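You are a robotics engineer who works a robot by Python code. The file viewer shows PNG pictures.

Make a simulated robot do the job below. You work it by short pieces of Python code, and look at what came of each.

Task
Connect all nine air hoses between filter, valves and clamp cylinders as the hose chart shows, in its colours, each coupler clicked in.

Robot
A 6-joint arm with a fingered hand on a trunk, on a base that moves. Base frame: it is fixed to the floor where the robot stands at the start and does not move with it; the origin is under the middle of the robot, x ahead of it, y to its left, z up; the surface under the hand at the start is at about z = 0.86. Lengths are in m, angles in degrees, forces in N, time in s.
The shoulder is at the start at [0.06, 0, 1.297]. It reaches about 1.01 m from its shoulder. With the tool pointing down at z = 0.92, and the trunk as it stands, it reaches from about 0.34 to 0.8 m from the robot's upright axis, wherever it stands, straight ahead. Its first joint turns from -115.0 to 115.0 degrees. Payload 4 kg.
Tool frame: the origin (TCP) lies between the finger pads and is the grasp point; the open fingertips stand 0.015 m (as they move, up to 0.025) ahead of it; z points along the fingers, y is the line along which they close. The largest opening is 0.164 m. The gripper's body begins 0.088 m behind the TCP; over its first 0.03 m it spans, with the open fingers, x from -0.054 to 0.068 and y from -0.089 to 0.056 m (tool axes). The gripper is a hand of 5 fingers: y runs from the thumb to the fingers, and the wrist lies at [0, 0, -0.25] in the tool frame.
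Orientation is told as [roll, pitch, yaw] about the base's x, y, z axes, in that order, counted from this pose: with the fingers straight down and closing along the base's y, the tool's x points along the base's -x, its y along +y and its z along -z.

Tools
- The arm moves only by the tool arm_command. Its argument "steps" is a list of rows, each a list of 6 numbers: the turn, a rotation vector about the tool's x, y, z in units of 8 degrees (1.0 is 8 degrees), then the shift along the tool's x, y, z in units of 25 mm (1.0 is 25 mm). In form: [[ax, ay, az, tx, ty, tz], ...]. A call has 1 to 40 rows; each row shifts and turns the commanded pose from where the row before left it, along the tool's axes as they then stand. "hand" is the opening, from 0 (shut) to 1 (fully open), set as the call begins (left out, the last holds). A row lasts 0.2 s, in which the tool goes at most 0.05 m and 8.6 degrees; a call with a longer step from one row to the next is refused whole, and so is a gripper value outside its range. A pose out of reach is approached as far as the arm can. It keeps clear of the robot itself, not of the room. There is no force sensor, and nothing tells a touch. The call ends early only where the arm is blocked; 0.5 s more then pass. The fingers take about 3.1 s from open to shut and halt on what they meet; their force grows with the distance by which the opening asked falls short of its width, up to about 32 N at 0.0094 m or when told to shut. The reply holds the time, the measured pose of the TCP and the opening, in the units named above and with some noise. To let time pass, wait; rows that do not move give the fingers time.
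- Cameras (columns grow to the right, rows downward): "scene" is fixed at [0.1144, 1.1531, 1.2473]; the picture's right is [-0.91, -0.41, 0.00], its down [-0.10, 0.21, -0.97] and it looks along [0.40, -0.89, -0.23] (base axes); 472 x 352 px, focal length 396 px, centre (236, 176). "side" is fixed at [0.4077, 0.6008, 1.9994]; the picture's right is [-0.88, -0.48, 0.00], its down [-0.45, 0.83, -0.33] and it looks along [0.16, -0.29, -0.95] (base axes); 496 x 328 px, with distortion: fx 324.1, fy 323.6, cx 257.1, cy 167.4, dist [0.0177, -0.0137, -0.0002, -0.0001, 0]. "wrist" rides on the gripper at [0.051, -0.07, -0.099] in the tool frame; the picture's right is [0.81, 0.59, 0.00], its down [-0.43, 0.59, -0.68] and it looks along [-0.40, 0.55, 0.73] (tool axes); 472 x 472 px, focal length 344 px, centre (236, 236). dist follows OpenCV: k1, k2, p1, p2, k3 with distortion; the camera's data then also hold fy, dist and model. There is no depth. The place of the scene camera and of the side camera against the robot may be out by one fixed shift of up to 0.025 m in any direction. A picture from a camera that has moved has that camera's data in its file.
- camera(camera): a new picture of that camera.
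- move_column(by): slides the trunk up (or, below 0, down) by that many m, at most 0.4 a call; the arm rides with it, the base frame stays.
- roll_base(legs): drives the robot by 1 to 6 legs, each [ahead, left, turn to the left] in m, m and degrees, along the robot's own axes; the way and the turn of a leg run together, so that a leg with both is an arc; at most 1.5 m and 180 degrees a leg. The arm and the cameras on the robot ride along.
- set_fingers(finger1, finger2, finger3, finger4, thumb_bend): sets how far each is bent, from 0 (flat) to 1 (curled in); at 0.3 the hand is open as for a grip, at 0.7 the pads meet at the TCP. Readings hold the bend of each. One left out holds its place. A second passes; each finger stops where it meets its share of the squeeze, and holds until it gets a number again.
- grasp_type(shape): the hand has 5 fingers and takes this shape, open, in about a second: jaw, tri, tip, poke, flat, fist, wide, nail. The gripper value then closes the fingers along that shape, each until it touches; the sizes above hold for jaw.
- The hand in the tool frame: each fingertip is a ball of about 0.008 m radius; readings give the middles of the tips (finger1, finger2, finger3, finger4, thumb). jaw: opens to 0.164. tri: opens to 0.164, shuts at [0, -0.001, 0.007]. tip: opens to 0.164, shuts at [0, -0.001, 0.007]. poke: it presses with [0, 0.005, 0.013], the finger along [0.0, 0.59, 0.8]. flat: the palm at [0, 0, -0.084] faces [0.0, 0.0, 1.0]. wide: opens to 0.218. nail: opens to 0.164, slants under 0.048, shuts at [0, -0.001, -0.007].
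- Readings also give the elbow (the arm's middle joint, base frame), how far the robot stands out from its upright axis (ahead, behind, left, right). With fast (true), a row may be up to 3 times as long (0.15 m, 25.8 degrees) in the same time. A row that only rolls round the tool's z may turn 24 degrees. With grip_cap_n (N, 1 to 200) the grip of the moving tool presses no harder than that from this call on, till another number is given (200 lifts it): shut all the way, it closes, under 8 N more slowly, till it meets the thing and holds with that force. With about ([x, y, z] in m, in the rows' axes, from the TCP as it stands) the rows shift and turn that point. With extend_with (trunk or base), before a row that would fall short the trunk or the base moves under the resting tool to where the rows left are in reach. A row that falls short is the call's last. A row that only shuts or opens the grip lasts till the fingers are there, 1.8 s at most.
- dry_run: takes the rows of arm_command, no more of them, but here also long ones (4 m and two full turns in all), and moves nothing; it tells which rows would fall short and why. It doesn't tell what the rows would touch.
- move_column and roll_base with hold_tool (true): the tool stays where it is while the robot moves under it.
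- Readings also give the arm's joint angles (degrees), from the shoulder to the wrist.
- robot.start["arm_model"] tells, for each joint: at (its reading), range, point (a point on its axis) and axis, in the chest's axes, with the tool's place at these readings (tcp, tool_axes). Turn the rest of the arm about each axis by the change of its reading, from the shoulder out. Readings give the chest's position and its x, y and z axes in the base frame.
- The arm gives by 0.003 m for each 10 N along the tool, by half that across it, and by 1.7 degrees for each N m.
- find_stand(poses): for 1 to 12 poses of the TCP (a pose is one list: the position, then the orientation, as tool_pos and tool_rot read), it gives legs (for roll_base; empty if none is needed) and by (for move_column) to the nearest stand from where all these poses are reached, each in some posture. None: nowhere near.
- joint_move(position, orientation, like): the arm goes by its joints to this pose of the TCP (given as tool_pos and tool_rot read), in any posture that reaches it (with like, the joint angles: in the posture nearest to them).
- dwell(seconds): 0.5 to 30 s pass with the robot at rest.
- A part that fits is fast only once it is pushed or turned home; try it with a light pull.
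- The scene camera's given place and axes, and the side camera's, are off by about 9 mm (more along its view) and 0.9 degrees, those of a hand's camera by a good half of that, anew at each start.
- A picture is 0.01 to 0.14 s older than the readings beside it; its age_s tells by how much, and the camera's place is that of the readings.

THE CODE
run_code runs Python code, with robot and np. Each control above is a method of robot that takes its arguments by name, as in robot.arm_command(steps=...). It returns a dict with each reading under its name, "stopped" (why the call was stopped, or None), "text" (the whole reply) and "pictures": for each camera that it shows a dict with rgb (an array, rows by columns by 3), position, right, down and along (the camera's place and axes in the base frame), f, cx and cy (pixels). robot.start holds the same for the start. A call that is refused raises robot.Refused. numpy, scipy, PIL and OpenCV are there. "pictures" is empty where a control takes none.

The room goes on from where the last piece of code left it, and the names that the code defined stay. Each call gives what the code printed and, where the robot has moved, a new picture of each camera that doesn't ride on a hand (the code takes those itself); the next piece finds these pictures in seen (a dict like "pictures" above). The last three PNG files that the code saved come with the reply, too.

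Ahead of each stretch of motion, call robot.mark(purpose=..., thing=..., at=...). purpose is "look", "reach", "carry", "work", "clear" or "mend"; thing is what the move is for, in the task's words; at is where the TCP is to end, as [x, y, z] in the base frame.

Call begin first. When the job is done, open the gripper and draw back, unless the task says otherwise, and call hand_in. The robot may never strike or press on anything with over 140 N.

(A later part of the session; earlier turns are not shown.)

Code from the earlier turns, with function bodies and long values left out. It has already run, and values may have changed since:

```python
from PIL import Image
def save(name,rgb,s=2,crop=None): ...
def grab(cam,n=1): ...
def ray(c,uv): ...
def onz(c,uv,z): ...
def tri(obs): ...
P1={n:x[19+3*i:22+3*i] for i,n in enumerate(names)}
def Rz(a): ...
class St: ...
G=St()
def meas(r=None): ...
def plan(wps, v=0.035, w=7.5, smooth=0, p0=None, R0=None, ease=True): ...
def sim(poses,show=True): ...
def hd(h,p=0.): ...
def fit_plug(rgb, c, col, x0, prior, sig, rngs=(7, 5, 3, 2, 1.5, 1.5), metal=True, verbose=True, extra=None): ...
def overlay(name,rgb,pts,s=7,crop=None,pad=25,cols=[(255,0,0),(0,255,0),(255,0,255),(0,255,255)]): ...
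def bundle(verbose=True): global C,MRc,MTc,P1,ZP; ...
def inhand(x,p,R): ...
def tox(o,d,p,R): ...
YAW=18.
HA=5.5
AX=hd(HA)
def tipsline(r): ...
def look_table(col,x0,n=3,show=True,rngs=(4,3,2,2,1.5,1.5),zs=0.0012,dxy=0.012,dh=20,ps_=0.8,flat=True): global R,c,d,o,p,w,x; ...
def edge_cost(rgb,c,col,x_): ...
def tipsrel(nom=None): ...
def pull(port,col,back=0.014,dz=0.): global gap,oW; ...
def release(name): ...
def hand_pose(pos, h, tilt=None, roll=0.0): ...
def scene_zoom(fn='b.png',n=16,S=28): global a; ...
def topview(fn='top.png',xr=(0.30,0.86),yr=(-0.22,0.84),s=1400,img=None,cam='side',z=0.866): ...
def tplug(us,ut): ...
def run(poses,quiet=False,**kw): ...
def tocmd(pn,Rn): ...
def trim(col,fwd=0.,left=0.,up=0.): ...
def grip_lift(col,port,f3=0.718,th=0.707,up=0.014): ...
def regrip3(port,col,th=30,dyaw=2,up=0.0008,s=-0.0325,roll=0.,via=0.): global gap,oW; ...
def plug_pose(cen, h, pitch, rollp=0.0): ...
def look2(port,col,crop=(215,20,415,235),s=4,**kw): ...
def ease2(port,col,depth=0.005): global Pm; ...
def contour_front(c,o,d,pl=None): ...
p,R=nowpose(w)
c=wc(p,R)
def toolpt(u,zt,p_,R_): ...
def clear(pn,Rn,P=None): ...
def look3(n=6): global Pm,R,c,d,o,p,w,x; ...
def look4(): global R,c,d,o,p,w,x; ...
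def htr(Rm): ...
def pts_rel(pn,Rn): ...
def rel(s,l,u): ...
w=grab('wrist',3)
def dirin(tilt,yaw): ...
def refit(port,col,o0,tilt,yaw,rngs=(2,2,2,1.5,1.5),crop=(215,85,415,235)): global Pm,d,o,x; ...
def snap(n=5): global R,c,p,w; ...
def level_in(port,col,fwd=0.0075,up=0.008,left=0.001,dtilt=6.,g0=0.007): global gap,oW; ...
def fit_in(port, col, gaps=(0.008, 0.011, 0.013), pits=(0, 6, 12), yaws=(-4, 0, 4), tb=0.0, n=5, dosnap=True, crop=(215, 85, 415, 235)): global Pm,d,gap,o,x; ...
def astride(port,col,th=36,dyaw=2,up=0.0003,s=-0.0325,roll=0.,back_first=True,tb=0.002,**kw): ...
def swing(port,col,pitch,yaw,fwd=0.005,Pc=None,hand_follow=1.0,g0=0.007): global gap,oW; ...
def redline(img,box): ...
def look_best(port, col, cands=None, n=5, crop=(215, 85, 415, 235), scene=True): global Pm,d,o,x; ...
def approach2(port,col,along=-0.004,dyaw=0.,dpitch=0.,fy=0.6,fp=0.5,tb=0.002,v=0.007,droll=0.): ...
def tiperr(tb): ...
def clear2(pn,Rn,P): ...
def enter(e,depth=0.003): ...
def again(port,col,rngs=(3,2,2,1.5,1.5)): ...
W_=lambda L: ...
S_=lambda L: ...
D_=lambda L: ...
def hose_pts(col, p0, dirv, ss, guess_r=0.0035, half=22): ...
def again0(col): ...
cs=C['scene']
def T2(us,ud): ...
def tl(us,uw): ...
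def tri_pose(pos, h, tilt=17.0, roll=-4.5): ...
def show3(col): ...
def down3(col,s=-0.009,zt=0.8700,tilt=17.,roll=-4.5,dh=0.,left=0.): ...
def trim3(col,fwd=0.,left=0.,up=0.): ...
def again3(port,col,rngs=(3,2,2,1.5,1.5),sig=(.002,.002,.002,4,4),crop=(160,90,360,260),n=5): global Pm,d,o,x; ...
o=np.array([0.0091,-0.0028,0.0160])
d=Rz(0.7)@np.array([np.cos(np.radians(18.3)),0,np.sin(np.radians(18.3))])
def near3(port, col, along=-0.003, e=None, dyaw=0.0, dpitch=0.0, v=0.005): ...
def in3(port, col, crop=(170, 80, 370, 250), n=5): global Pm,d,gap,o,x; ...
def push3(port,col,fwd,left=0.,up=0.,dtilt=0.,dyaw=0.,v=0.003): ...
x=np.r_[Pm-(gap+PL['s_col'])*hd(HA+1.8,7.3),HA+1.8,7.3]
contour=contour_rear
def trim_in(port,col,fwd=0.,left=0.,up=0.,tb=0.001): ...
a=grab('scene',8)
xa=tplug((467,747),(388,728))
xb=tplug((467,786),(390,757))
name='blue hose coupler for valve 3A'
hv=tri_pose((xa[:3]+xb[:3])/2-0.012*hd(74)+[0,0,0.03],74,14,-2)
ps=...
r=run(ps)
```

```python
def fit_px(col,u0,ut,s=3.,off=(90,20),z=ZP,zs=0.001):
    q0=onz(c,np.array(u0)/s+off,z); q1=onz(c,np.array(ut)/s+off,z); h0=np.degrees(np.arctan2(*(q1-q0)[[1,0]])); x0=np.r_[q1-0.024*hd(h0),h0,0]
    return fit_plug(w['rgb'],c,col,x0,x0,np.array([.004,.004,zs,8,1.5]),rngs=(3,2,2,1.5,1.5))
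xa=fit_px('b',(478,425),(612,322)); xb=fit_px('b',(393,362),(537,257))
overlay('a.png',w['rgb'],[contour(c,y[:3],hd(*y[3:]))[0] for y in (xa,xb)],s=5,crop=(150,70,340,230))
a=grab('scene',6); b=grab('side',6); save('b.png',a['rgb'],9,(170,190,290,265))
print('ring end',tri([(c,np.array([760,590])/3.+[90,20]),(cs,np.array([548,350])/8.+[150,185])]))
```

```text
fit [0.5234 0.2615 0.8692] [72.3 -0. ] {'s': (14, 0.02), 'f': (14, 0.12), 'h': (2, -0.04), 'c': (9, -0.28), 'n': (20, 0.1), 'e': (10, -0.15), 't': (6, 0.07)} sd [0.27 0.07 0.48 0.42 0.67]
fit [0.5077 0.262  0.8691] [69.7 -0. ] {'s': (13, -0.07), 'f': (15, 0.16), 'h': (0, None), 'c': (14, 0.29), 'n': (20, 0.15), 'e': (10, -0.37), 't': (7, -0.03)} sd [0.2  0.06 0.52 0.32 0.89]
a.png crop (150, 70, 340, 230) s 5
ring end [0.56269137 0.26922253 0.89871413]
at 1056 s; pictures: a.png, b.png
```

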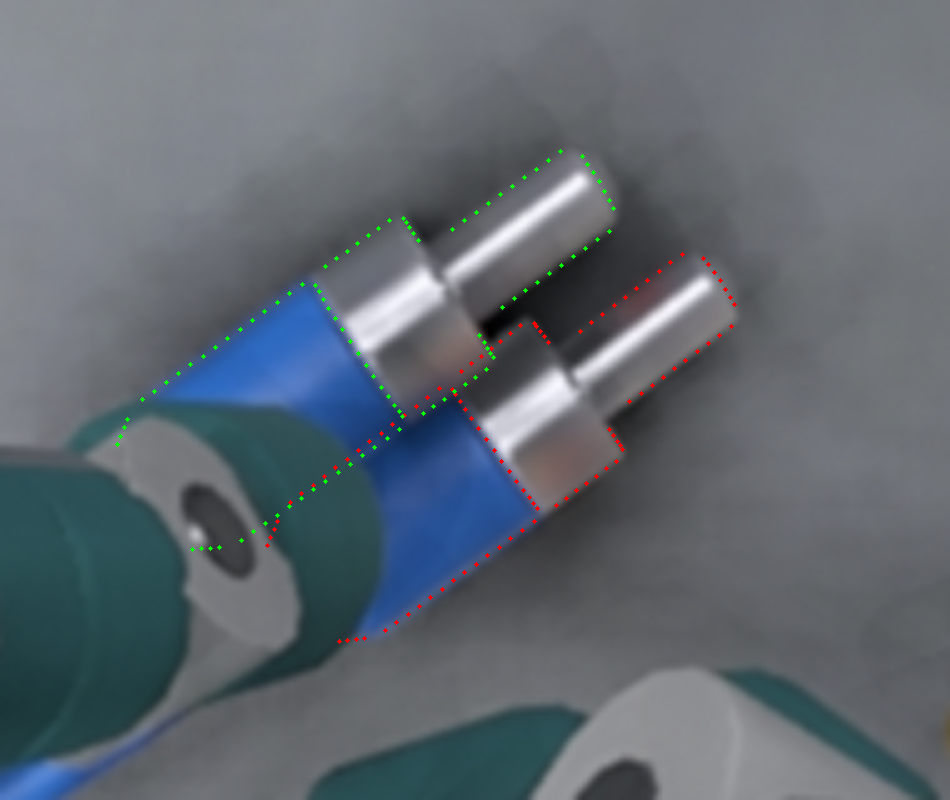

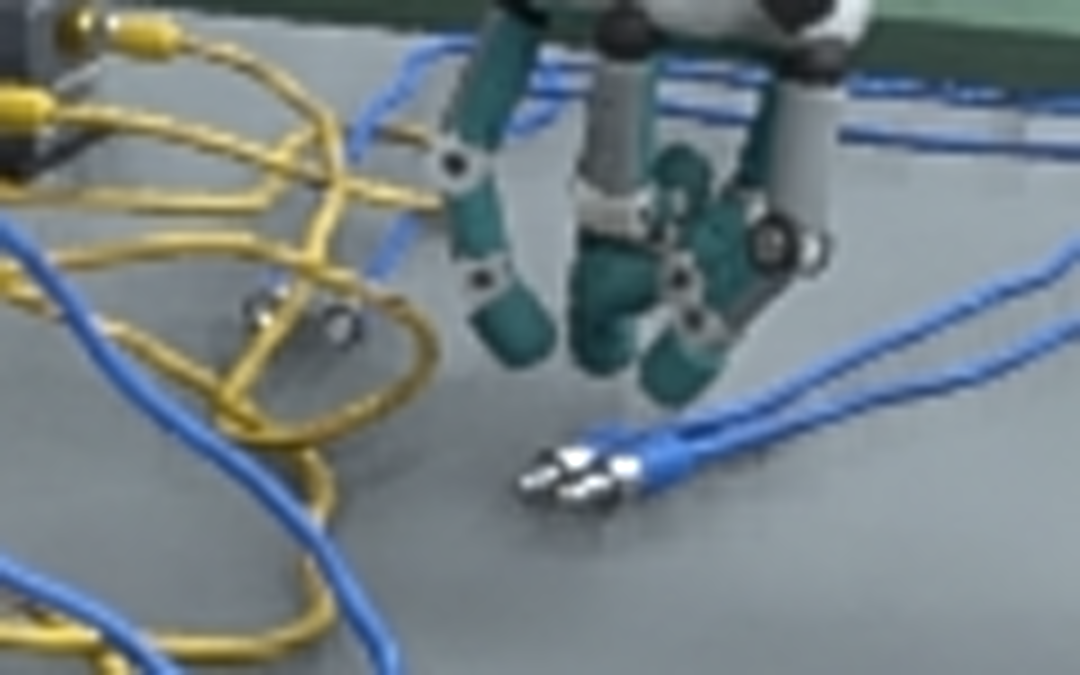

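```python
r=robot.set_fingers(finger2=0.675,finger3=0.675); G.last=r; tipsline(r)
T=np.array(G.last['fingertips'])
gr=((xa[:3]-0.040*hd(xa[3]))+(xb[:3]-0.0385*hd(xb[3])))/2; gr[2]=0.8712; print(gr)
_,Rn=tri_pose(gr,71,10,-2); pn,Rc=tocmd(gr-Rn@T[4],Rn)
r=run(plan([(pn+[0,0,0.018],Rc,0.012),(pn,Rc,0.005)],smooth=1)); tipsline(r)
snap(); print((np.array(G.last['fingertips'])@R.T+p).round(4)); save('a.png',w['rgb'],3,(90,20,400,330))
```

```text
t 1057.2 bend [1.0, 0.67, 0.67, 0.84, 0.69] f2 [ 9.  11.2  6.6] f3 [-7.9 10.9  6.8] th [ -0.3 -14.5   6.5] f3-th 26.5
[0.50283011 0.22461904 0.8712    ]
t 1059.0 stopped None pos [0.5175, 0.2186, 0.8796] err mm [ 4.8 -1.2 -0.6] deg [ 0.3 -0.1 -0.2] q [17.4, 30.2, 0.0, 112.4, 17.3, 35.9, -12.3]
t 1059.0 bend [1.0, 0.67, 0.67, 0.84, 0.68] f2 [ 9.  11.2  6.6] f3 [-7.9 10.9  6.8] th [ -0.1 -13.7   4.7] f3-th 25.9
[[0.5108 0.1912 0.9218]
 [0.5309 0.2252 0.8741]
 [0.5253 0.2096 0.8709]
 [0.5229 0.2274 0.8968]
 [0.5043 0.2246 0.8734]]
at 1059 s; pictures: scene, side, a.png
```

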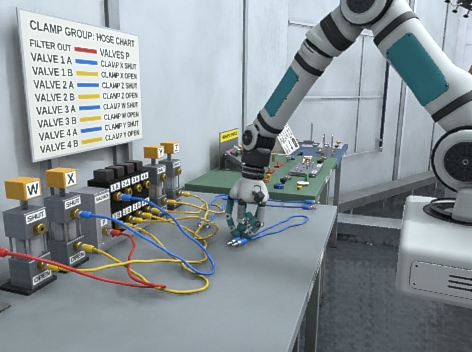

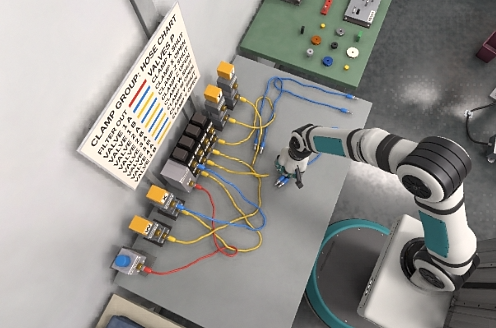

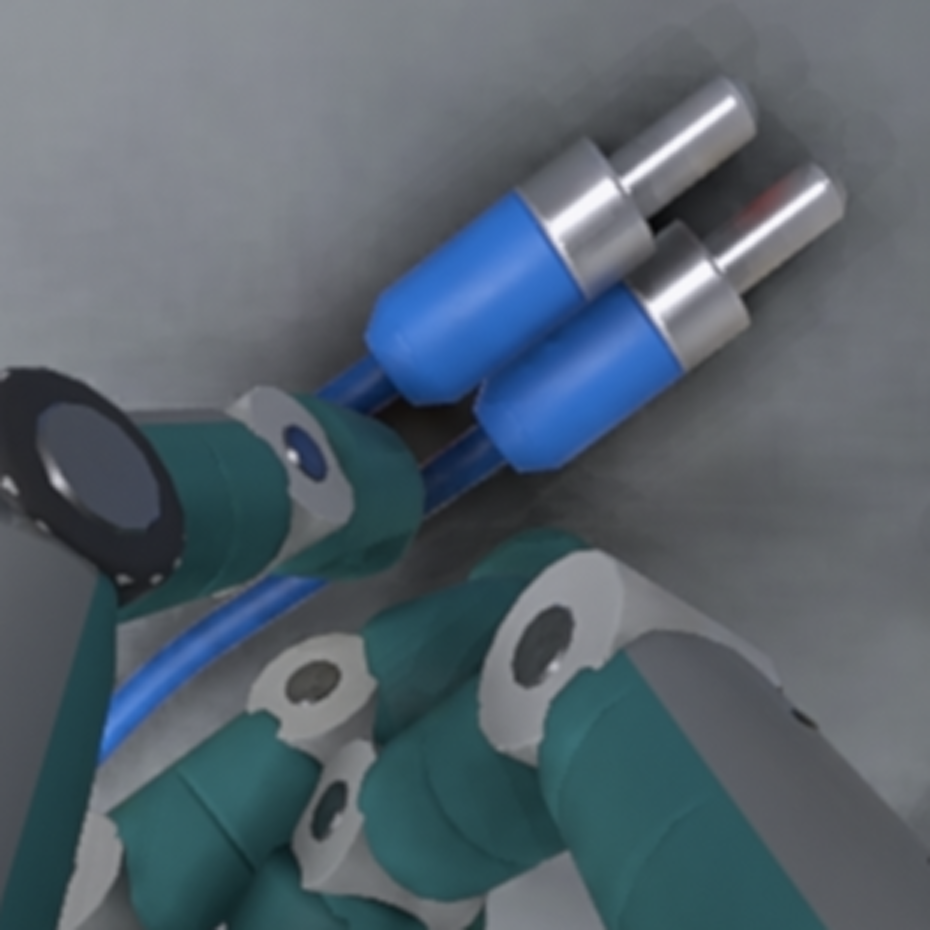

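```python
r=robot.set_fingers(thumb_bend=0.45); G.last=r; tipsline(r)
snap(); print((np.array(G.last['fingertips'])@R.T+p).round(4)); save('a.png',w['rgb'],3,(60,0,400,330))
```

```text
t 1060.3 bend [1.0, 0.67, 0.67, 0.84, 0.44] f2 [ 9.  11.2  6.6] f3 [-7.9 10.9  6.8] th [  0.  -59.    6.6] f3-th 70.3
[[0.5102 0.1919 0.9221]
 [0.5304 0.2259 0.8745]
 [0.5248 0.2103 0.8713]
 [0.5223 0.2281 0.8972]
 [0.4612 0.2404 0.8701]]
at 1060 s; pictures: scene, side, a.png
```

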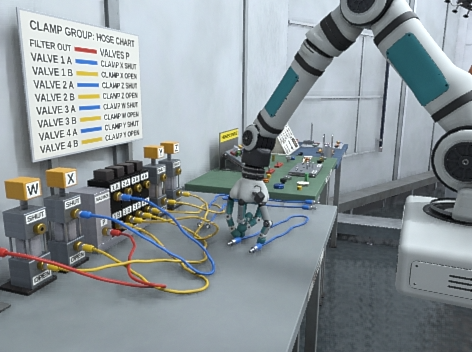

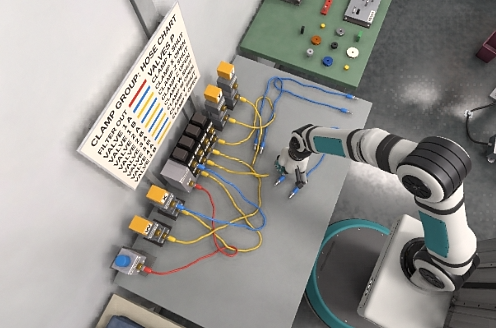

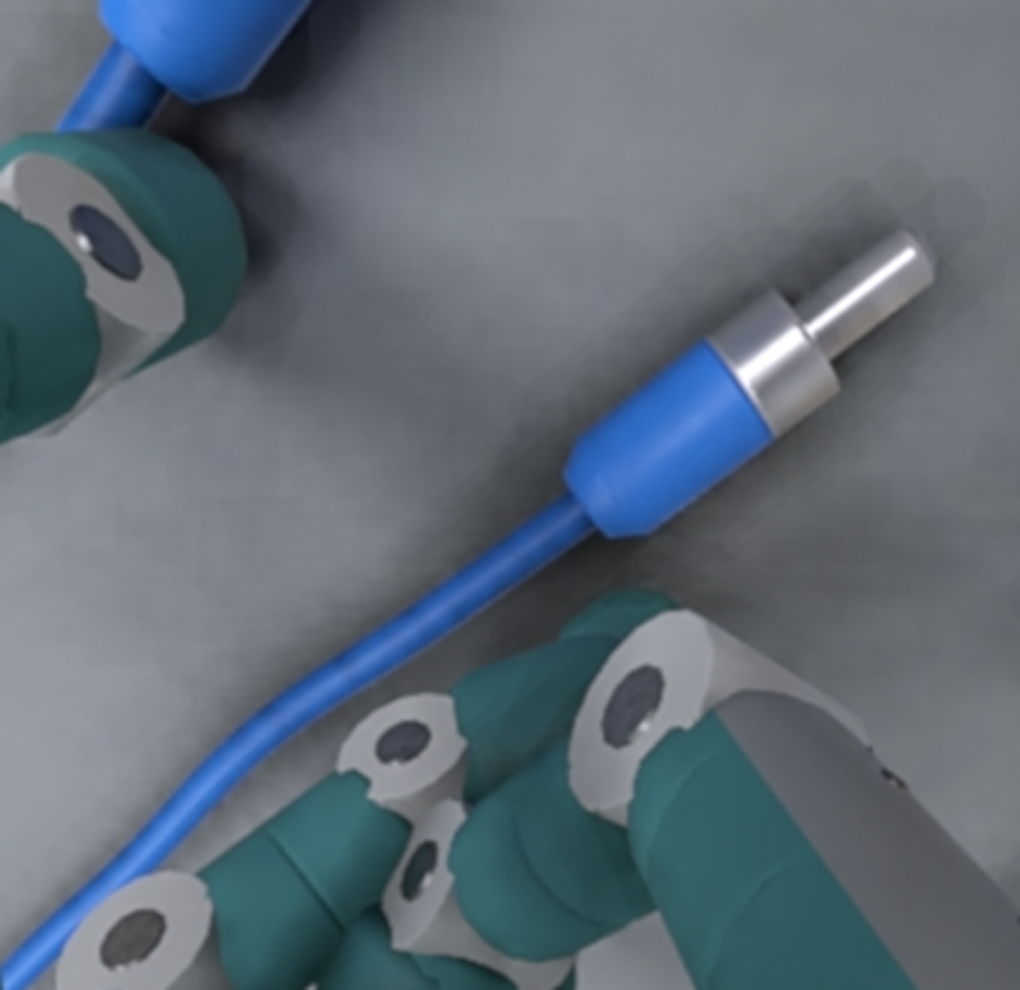

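```python
r=run(plan([(G.p+0.036*hd(163)+[0,0,0.0003],G.R,0.009)],smooth=0.7)); tipsline(r)
x0=xa.copy(); x0[:3]+=0.026*hd(163); look_table('b',x0,dxy=0.012,dh=20,zs=0.001,ps_=2); print(tipsrel().round(1).tolist()); topview(xr=(0.36,0.66),yr=(-0.08,0.40),s=2200)
```

```text
t 1062.0 stopped None pos [0.4803, 0.2298, 0.8795] err mm [ 2.  -0.5 -1. ] deg [ 0.1 -0.2 -0.2] q [17.4, 26.3, 0.0, 119.3, 18.7, 33.0, -14.0]
t 1062.0 bend [1.0, 0.67, 0.67, 0.84, 0.44] f2 [ 9.  11.2  6.6] f3 [-7.9 10.9  6.8] th [ -0.2 -60.    6.6] f3-th 71.3
off [ 2.6  0.1 -1.9] fit [0.4941 0.2706 0.8687] [74.7 -0. ] {'s': (28, -0.02), 'f': (15, 0.08), 'h': (8, -0.0), 'c': (14, 0.62), 'n': (20, 0.36), 'e': (10, -0.16), 't': (7, 0.04)} sd [0.12 0.03 0.18 0.21 0.32]
a.png crop (90, 20, 400, 300) s 3
[[-33.0, -9.9, 5.3], [-49.6, -8.6, 2.1], [-37.3, 61.6, 0.8]]
at 1062 s; pictures: scene, side, a.png, top.png
```

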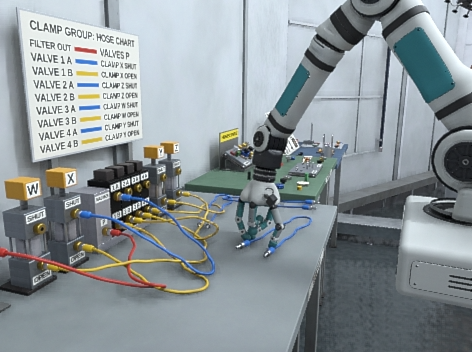

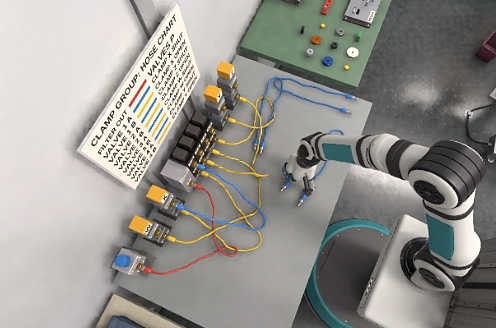

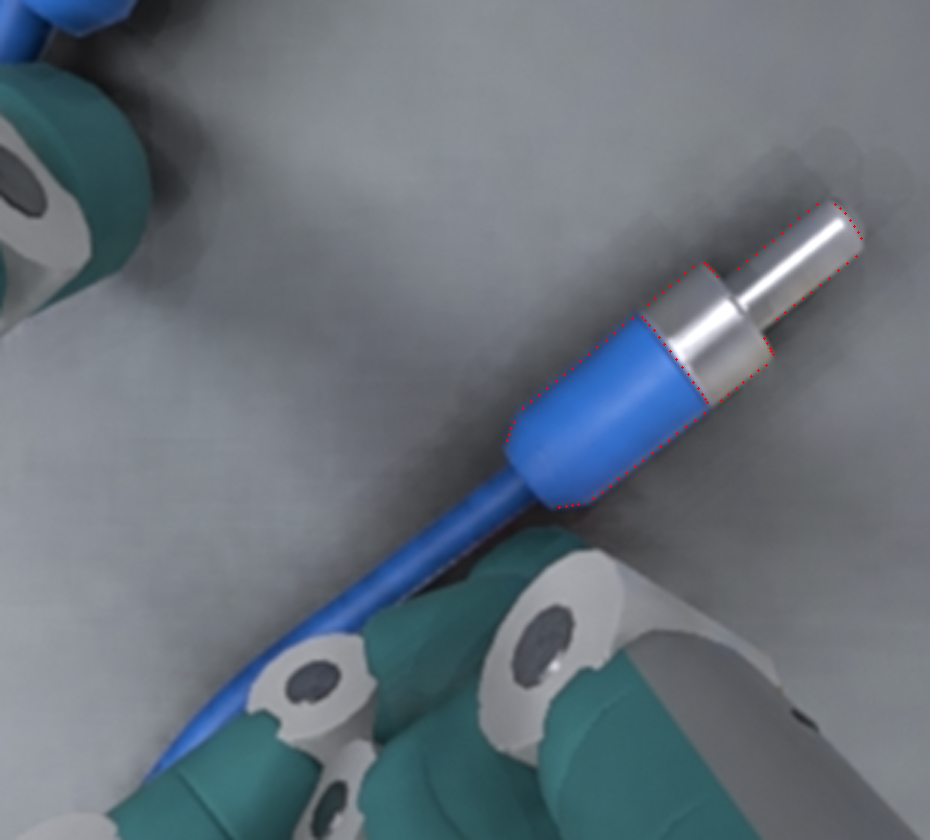

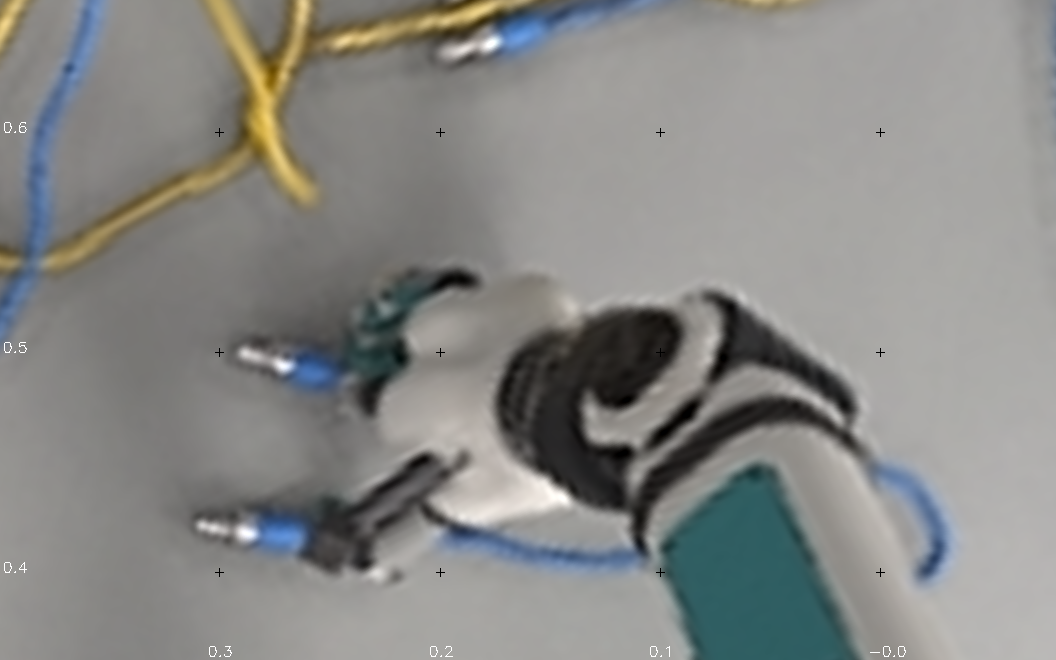

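```python
r=robot.set_fingers(thumb_bend=0.60); G.last=r; tipsline(r)
def tri_at(s=-0.009,zt=0.8706,tilt=12.,roll=-1.5,left=-0.0052,dh=0.):
    M=x[:3]+s*hd(x[3])+left*np.cross([0,0,1.],hd(x[3])); M[2]=zt
    return tocmd(*tri_pose(M,x[3]+dh,tilt,roll))
look_table('b',x,dxy=0.004,dh=5,zs=0.001,ps_=2)
pg,Rg=tri_at(); dd=hd(x[3])
r=run(plan([(pg-dd*0.022+[0,0,0.0015],Rg,0.007),(pg,Rg,0.007)],smooth=0.7)); tipsline(r); show3('b')
```

```text
t 1063.1 bend [1.0, 0.67, 0.67, 0.84, 0.62] f2 [ 9.  11.2  6.6] f3 [-7.9 10.9  6.8] th [  0.  -24.7   5.4] f3-th 36.5
off [ 2.4  0.2 -1.9] fit [0.4937 0.2708 0.869 ] [74.7 -0.1] {'s': (28, -0.04), 'f': (15, 0.12), 'h': (8, 0.02), 'c': (14, 0.56), 'n': (19, 0.34), 'e': (10, -0.17), 't': (7, 0.05)} sd [0.12 0.03 0.18 0.21 0.33]
a.png crop (90, 20, 400, 300) s 3
t 1064.6 stopped None pos [0.4982, 0.2592, 0.8771] err mm [ 3.1  0.5 -2.3] deg [-0.1  0.   0. ] q [14.2, 28.2, 0.0, 116.2, 20.1, 35.5, -15.6]
t 1064.6 bend [1.0, 0.67, 0.67, 0.84, 0.6] f2 [ 9.  11.2  6.6] f3 [-7.6 11.7  7.1] th [  0.3 -27.4   6.4] f3-th 39.9
off [ 3.1  0.8 -1.9] fit [0.4938 0.2717 0.8692] [74.8 -0.1] {'s': (28, -0.3), 'f': (15, -0.01), 'h': (8, 0.16), 'c': (14, -0.0), 'n': (20, 0.32), 'e': (7, 0.04), 't': (4, 0.12)} sd [0.12 0.08 0.24 0.19 0.32]
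a.png crop (90, 20, 400, 300) s 3
f2,f3,th (s,left,up) [[-0.4, -18.7, 4.0], [-16.6, -19.3, 0.1], [-9.1, 19.8, 1.5]] z 0.8707 tips z [0.8732 0.8694 0.8707]
at 1065 s; pictures: scene, side, a.png
```

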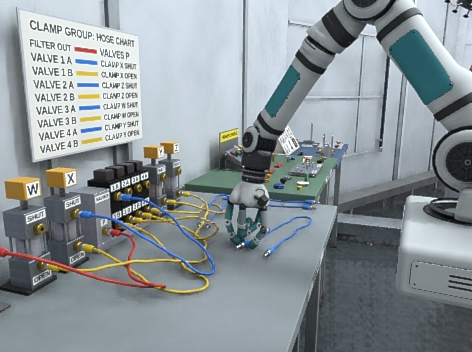

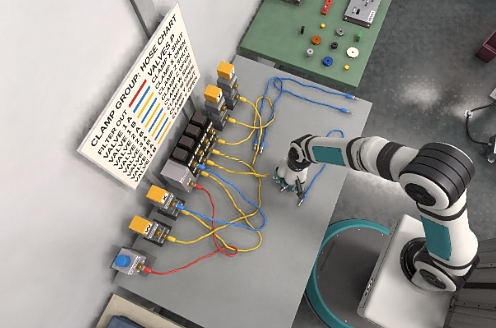

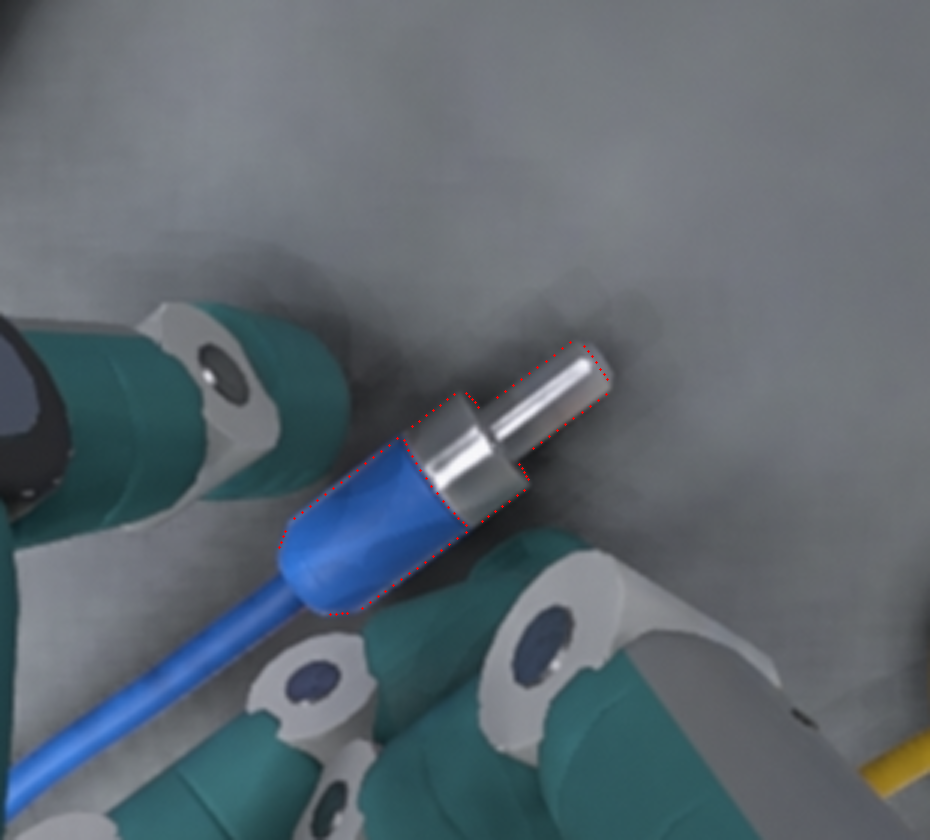

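```python
def grip3(col,port,th=0.705,up=0.016):
    global x,o,d
    r=robot.set_fingers(thumb_bend=th); G.last=r; tipsline(r)
    x[:3]-=0.006*np.cross([0,0,1.],hd(x[3])); show3(col); Image.open('a.png').save('b.png'); print('inhand',(o*1e3).round(1),d.round(3))
    robot.mark(purpose='carry',thing=name,at=[float(v) for v in P1[port]-AX*0.03])
    r=run(plan([(G.p+[0,0,up],G.R,0.006)],smooth=0.5)); tipsline(r); again3(None,col)
grip3('b','A3')
```

```text
t 1065.9 bend [1.0, 0.66, 0.66, 0.84, 0.75] f2 [ 8.9 12.7  6.6] f3 [-8.6 13.8  7.2] th [  0.  -12.6  10. ] f3-th 27.9
off [5.1 0.2 1.1] fit [0.4961 0.2724 0.8747] [74.2 -4.1] {'s': (2, -1.33), 'f': (13, 0.02), 'h': (2, -0.53), 'c': (9, 0.25), 'n': (12, 0.02), 'e': (10, 0.34), 't': (7, -0.68)} sd [0.11 0.   0.17 0.36 0.44]
a.png crop (90, 20, 400, 300) s 3
f2,f3,th (s,left,up) [[-1.8, -20.3, 1.4], [-18.4, -21.7, -3.9], [-9.7, 4.8, -5.0]] z 0.8736 tips z [0.8762 0.8721 0.8704]
inhand [10.6 -7.6  7.9] [0.962 0.01  0.272]
t 1067.6 stopped None pos [0.499, 0.2583, 0.8935] err mm [ 3.9 -0.4 -1.9] deg [-0.  0.  0.] q [14.2, 26.2, 0.0, 116.3, 19.4, 37.3, -14.5]
t 1067.6 bend [1.0, 0.65, 0.69, 0.84, 0.7] f2 [10.3 13.6  7.4] f3 [-9.3  8.1  4.1] th [  0.6 -13.6   8.9] f3-th 24.3
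fit [0.4983 0.2706 0.8862] [63.3 -3.9] {'s': (4, -0.46), 'f': (10, -0.08), 'h': (4, 0.18), 'c': (8, -0.4), 'n': (11, 0.3), 'e': (9, 0.67), 't': (3, -0.28)} sd [0.36 0.17 0.54 0.66 0.76]
inhand [ 9.4 -3.6  8.9] tilt 15.6 yaw -11.8 cost 105.9 tips [[3.8, -16.7, 2.3], [-16.6, -15.3, 0.1], [-10.3, 8.0, -2.7]]
a.png crop (160, 90, 360, 260) s 6
at 1068 s; pictures: scene, side, b.png, a.png
```

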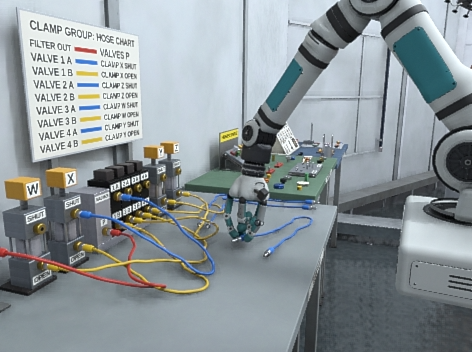

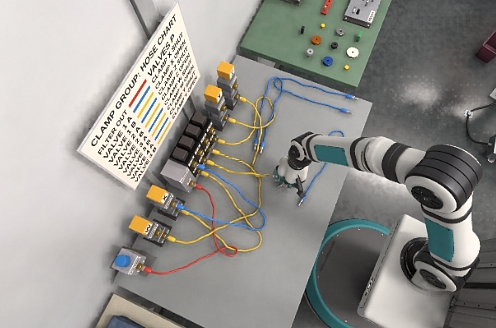

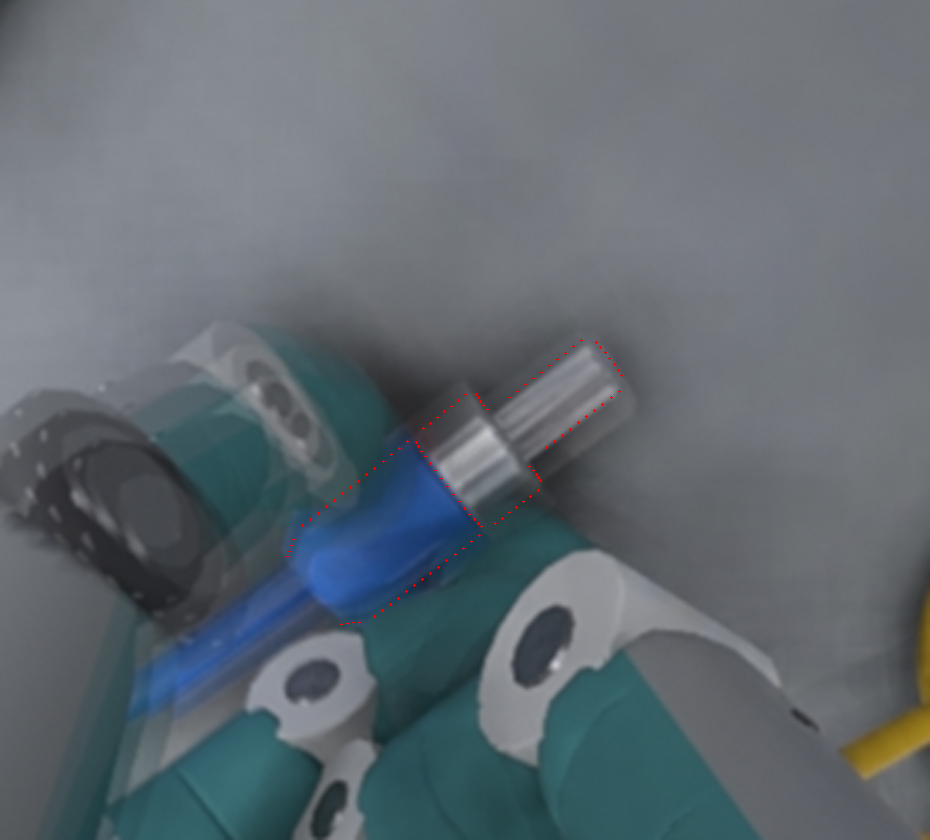

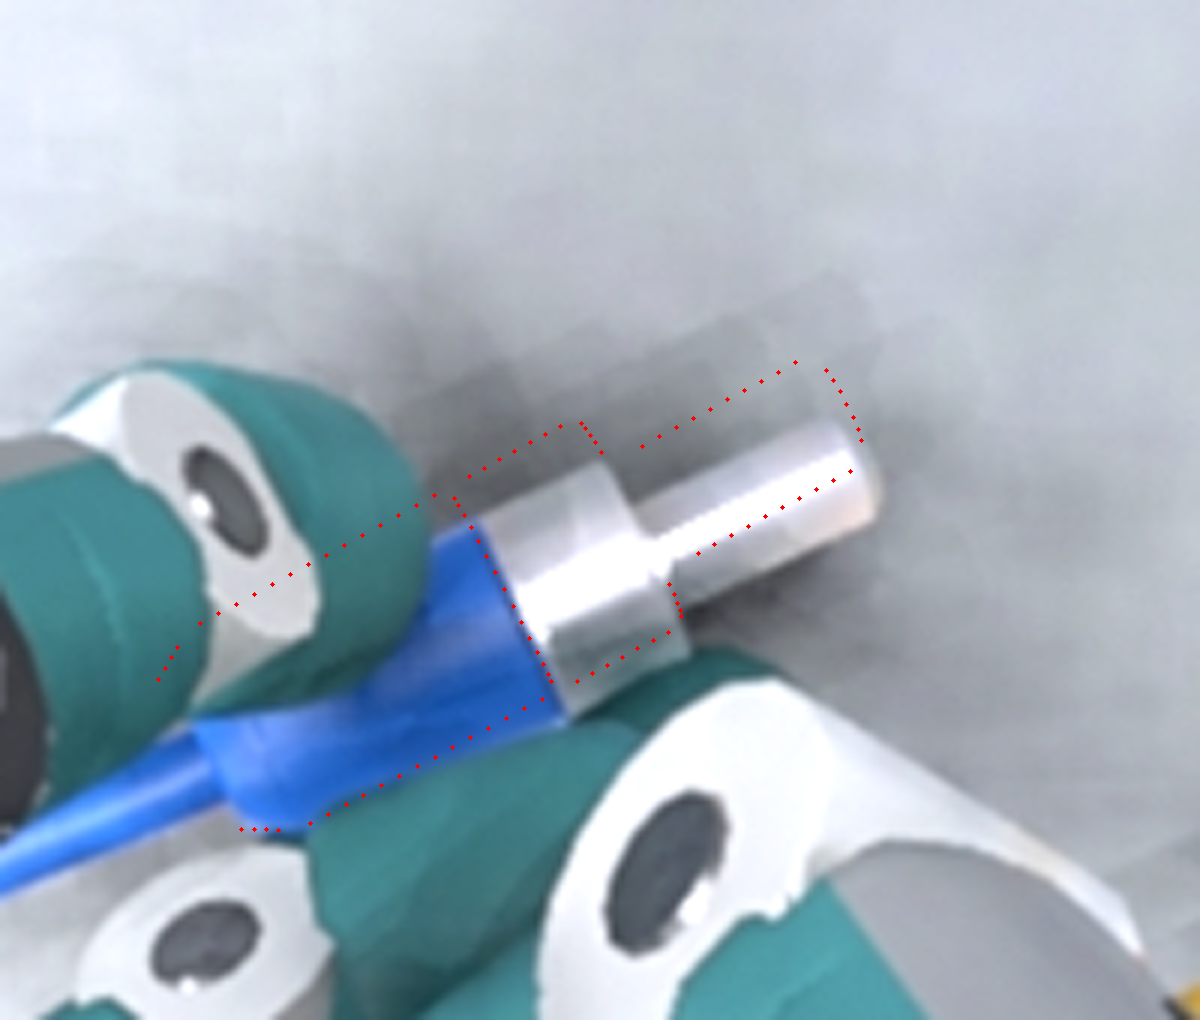

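```python
def fit_hand(col,u0,ut,s=6.,off=(160,90),depth=None,tilts=(6,12,18,24),crop=(160,90,360,260),n=8):
    global x,o,d
    snap(n); u0=np.array(u0)/s+off; ut=np.array(ut)/s+off; res=[]
    for zt_ in (0.009,0.012,0.015):
      for tl in tilts:
        def at(u,z_): v=R.T@ray(c,u); t0=R.T@(c['t']-p); return t0+v*(z_-t0[2])/v[2]
        q0=at(u0,zt_); q1=at(ut,zt_+0.024*np.sin(np.radians(tl))); dd=(q1-q0)/np.linalg.norm(q1-q0); x0=tox(q1-0.024*dd,dd,p,R)
        y=fit_plug(w['rgb'],c,col,x0,x0,np.array([.006,.006,.006,10,10]),rngs=(3,2,2,1.5,1.5),verbose=False); res.append((edge_cost(w['rgb'],c,col,y),y))
    res.sort(key=lambda a_:a_[0]); print([(round(a_[0]),round(a_[1][2]*1e3,1),round(a_[1][4])) for a_ in res])
    o,d=inhand(res[0][1],p,R); again3(None,col,rngs=(2,1.5,1.5),crop=crop,n=n)
fit_hand('b',(515,620),(858,462)); tipsline(robot.dwell(seconds=0.5))
```

```text
[(59, np.float64(882.1), -1), (59, np.float64(882.1), -1), (59, np.float64(882.1), -1), (59, np.float64(882.1), -1), (59, np.float64(882.1), -1), (59, np.float64(882.1), -1), (59, np.float64(882.1), -1), (59, np.float64(882.1), -1), (60, np.float64(882.1), -1), (60, np.float64(882.1), -1), (116, np.float64(888.2), 21), (132, np.float64(882.1), -12)]
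fit [0.5028 0.2684 0.8821] [60.7 -1.1] {'s': (4, -0.05), 'f': (15, 0.0), 'h': (4, 0.01), 'c': (13, 0.01), 'n': (20, 0.02), 'e': (10, -0.17), 't': (6, 0.11)} sd [0.2  0.09 0.32 0.41 0.51]
inhand [ 7.7  1.3 12.9] tilt 12.7 yaw -14.5 cost 59.4 tips [[4.3, -11.4, 6.3], [-16.3, -11.0, 5.1], [-11.2, 12.6, 1.9]]
a.png crop (160, 90, 360, 260) s 6
t 1068.1 bend [1.0, 0.65, 0.69, 0.84, 0.7] f2 [10.3 13.6  7.4] f3 [-9.3  8.1  4.1] th [  0.6 -13.6   8.9] f3-th 24.3
at 1068 s; pictures: scene, side, a.png
```

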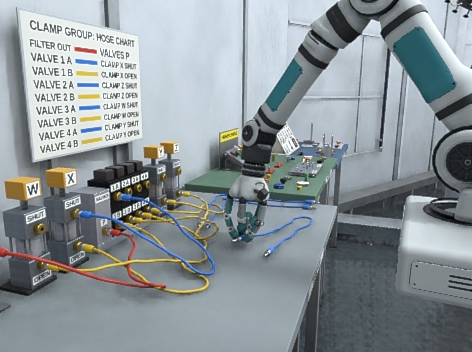

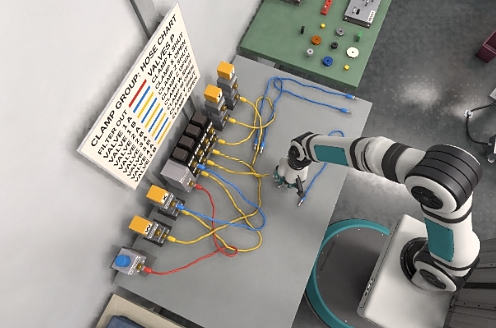

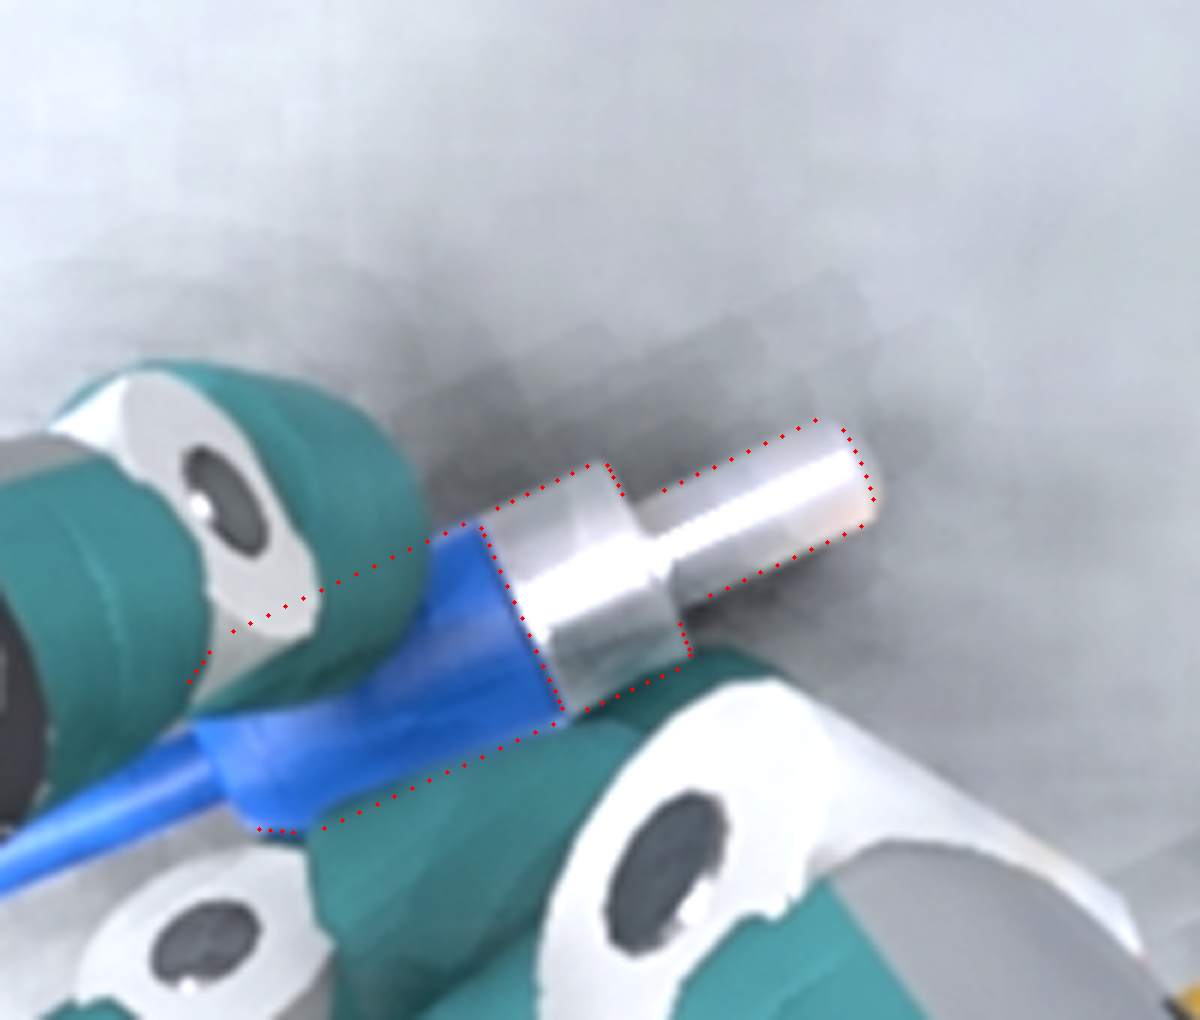

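```python
G.last=robot.camera(camera='wrist') if False else G.last
def to_port(port,via,roll=0.,gap=0.012,pitch=-1.5,v=0.02):
    off=p-G.p; PX=P1[port]
    wps=[plug_pose(c_,h_,0,roll*k/len(via)) for k,(c_,h_) in enumerate(via)]+[plug_pose(PX-AX*(0.040+gap)-off+[0,0,0.003],HA,pitch,roll),plug_pose(PX-AX*(0.024+gap)-off,HA,pitch,roll)+(0.009,)]
    ps=plan(wps,v=v,w=4.5,smooth=1.5); sim(ps); print(htr(ps[-1][1]@Rz(-YAW))); clear2(*ps[-1],PX); return ps
ps=to_port('A3',[([0.503,0.262,0.92],60),([0.525,0.24,0.965],56),([0.575,0.205,0.995],46),([0.655,0.195,1.002],30),([0.712,0.25,0.997],12)])
r=run(ps); tipsline(r); again3('A3','b',crop=(190,90,390,260)); scene_zoom(); e=tiperr(0.0)
```

```text
rows 22 min [  4.  21.   0.  65.   4.  38. -14.] max [ 18.  46.   0. 117.  19.  58.  64.] end [ 4. 46.  0. 65.  4. 58. 64.] err 0.0 maxstep 6.9
[19.68617583 11.24831632 -1.31709991]
   f1 base [-30.  21. 108.]   f2 base [-32. -33. 107.]   f2 pip [-11. -42.  61.]   cam [-38.  77. 119.]   mid [-51.  -0.   6.]
t 1072.8 stopped None pos [0.7466, 0.2851, 0.9977] err mm [ 4.1  0.9 -0.5] deg [-0.  -0.4  0.1] q [4.6, 46.1, 0.0, 65.3, 4.1, 57.4, 63.6]
t 1072.8 bend [1.0, 0.65, 0.69, 0.84, 0.7] f2 [10.3 13.6  7.4] f3 [-8.9  9.3  3.9] th [  0.6 -13.6   8.9] f3-th 25.3
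fit [0.757  0.2863 0.9855] [7.5 1.3] {'s': (1, -0.24), 'f': (14, 0.05), 'h': (4, -0.14), 'c': (12, 0.27), 'n': (20, 0.01), 'e': (9, -0.08), 't': (6, -0.06)} sd [0.08 0.23 0.33 0.5  0.56]
inhand [ 7.6  1.9 13.5] tilt 10.4 yaw -12.5 cost 72.3 tips [[4.0, -11.0, 6.7], [-16.0, -10.9, 6.6], [-10.9, 13.6, 3.0]]
sock [0.7924 0.2903 0.9853] d [-0.7  0.4  0.5] {'o': (12, -0.07), 'r': (9, -0.01), 'd': (2, 0.21)} sd [0.15 0.19 0.34]
tip-sock along,left,up mm [-11.7   0.3   0.7] yaw 2.0 pitch 1.3
vs map [0.6 0.4 0.5]
a.png crop (190, 90, 390, 260) s 6
tip err with tb [-11.1   0.3   0.7]
at 1073 s; pictures: scene, side, a.png, b.png
```

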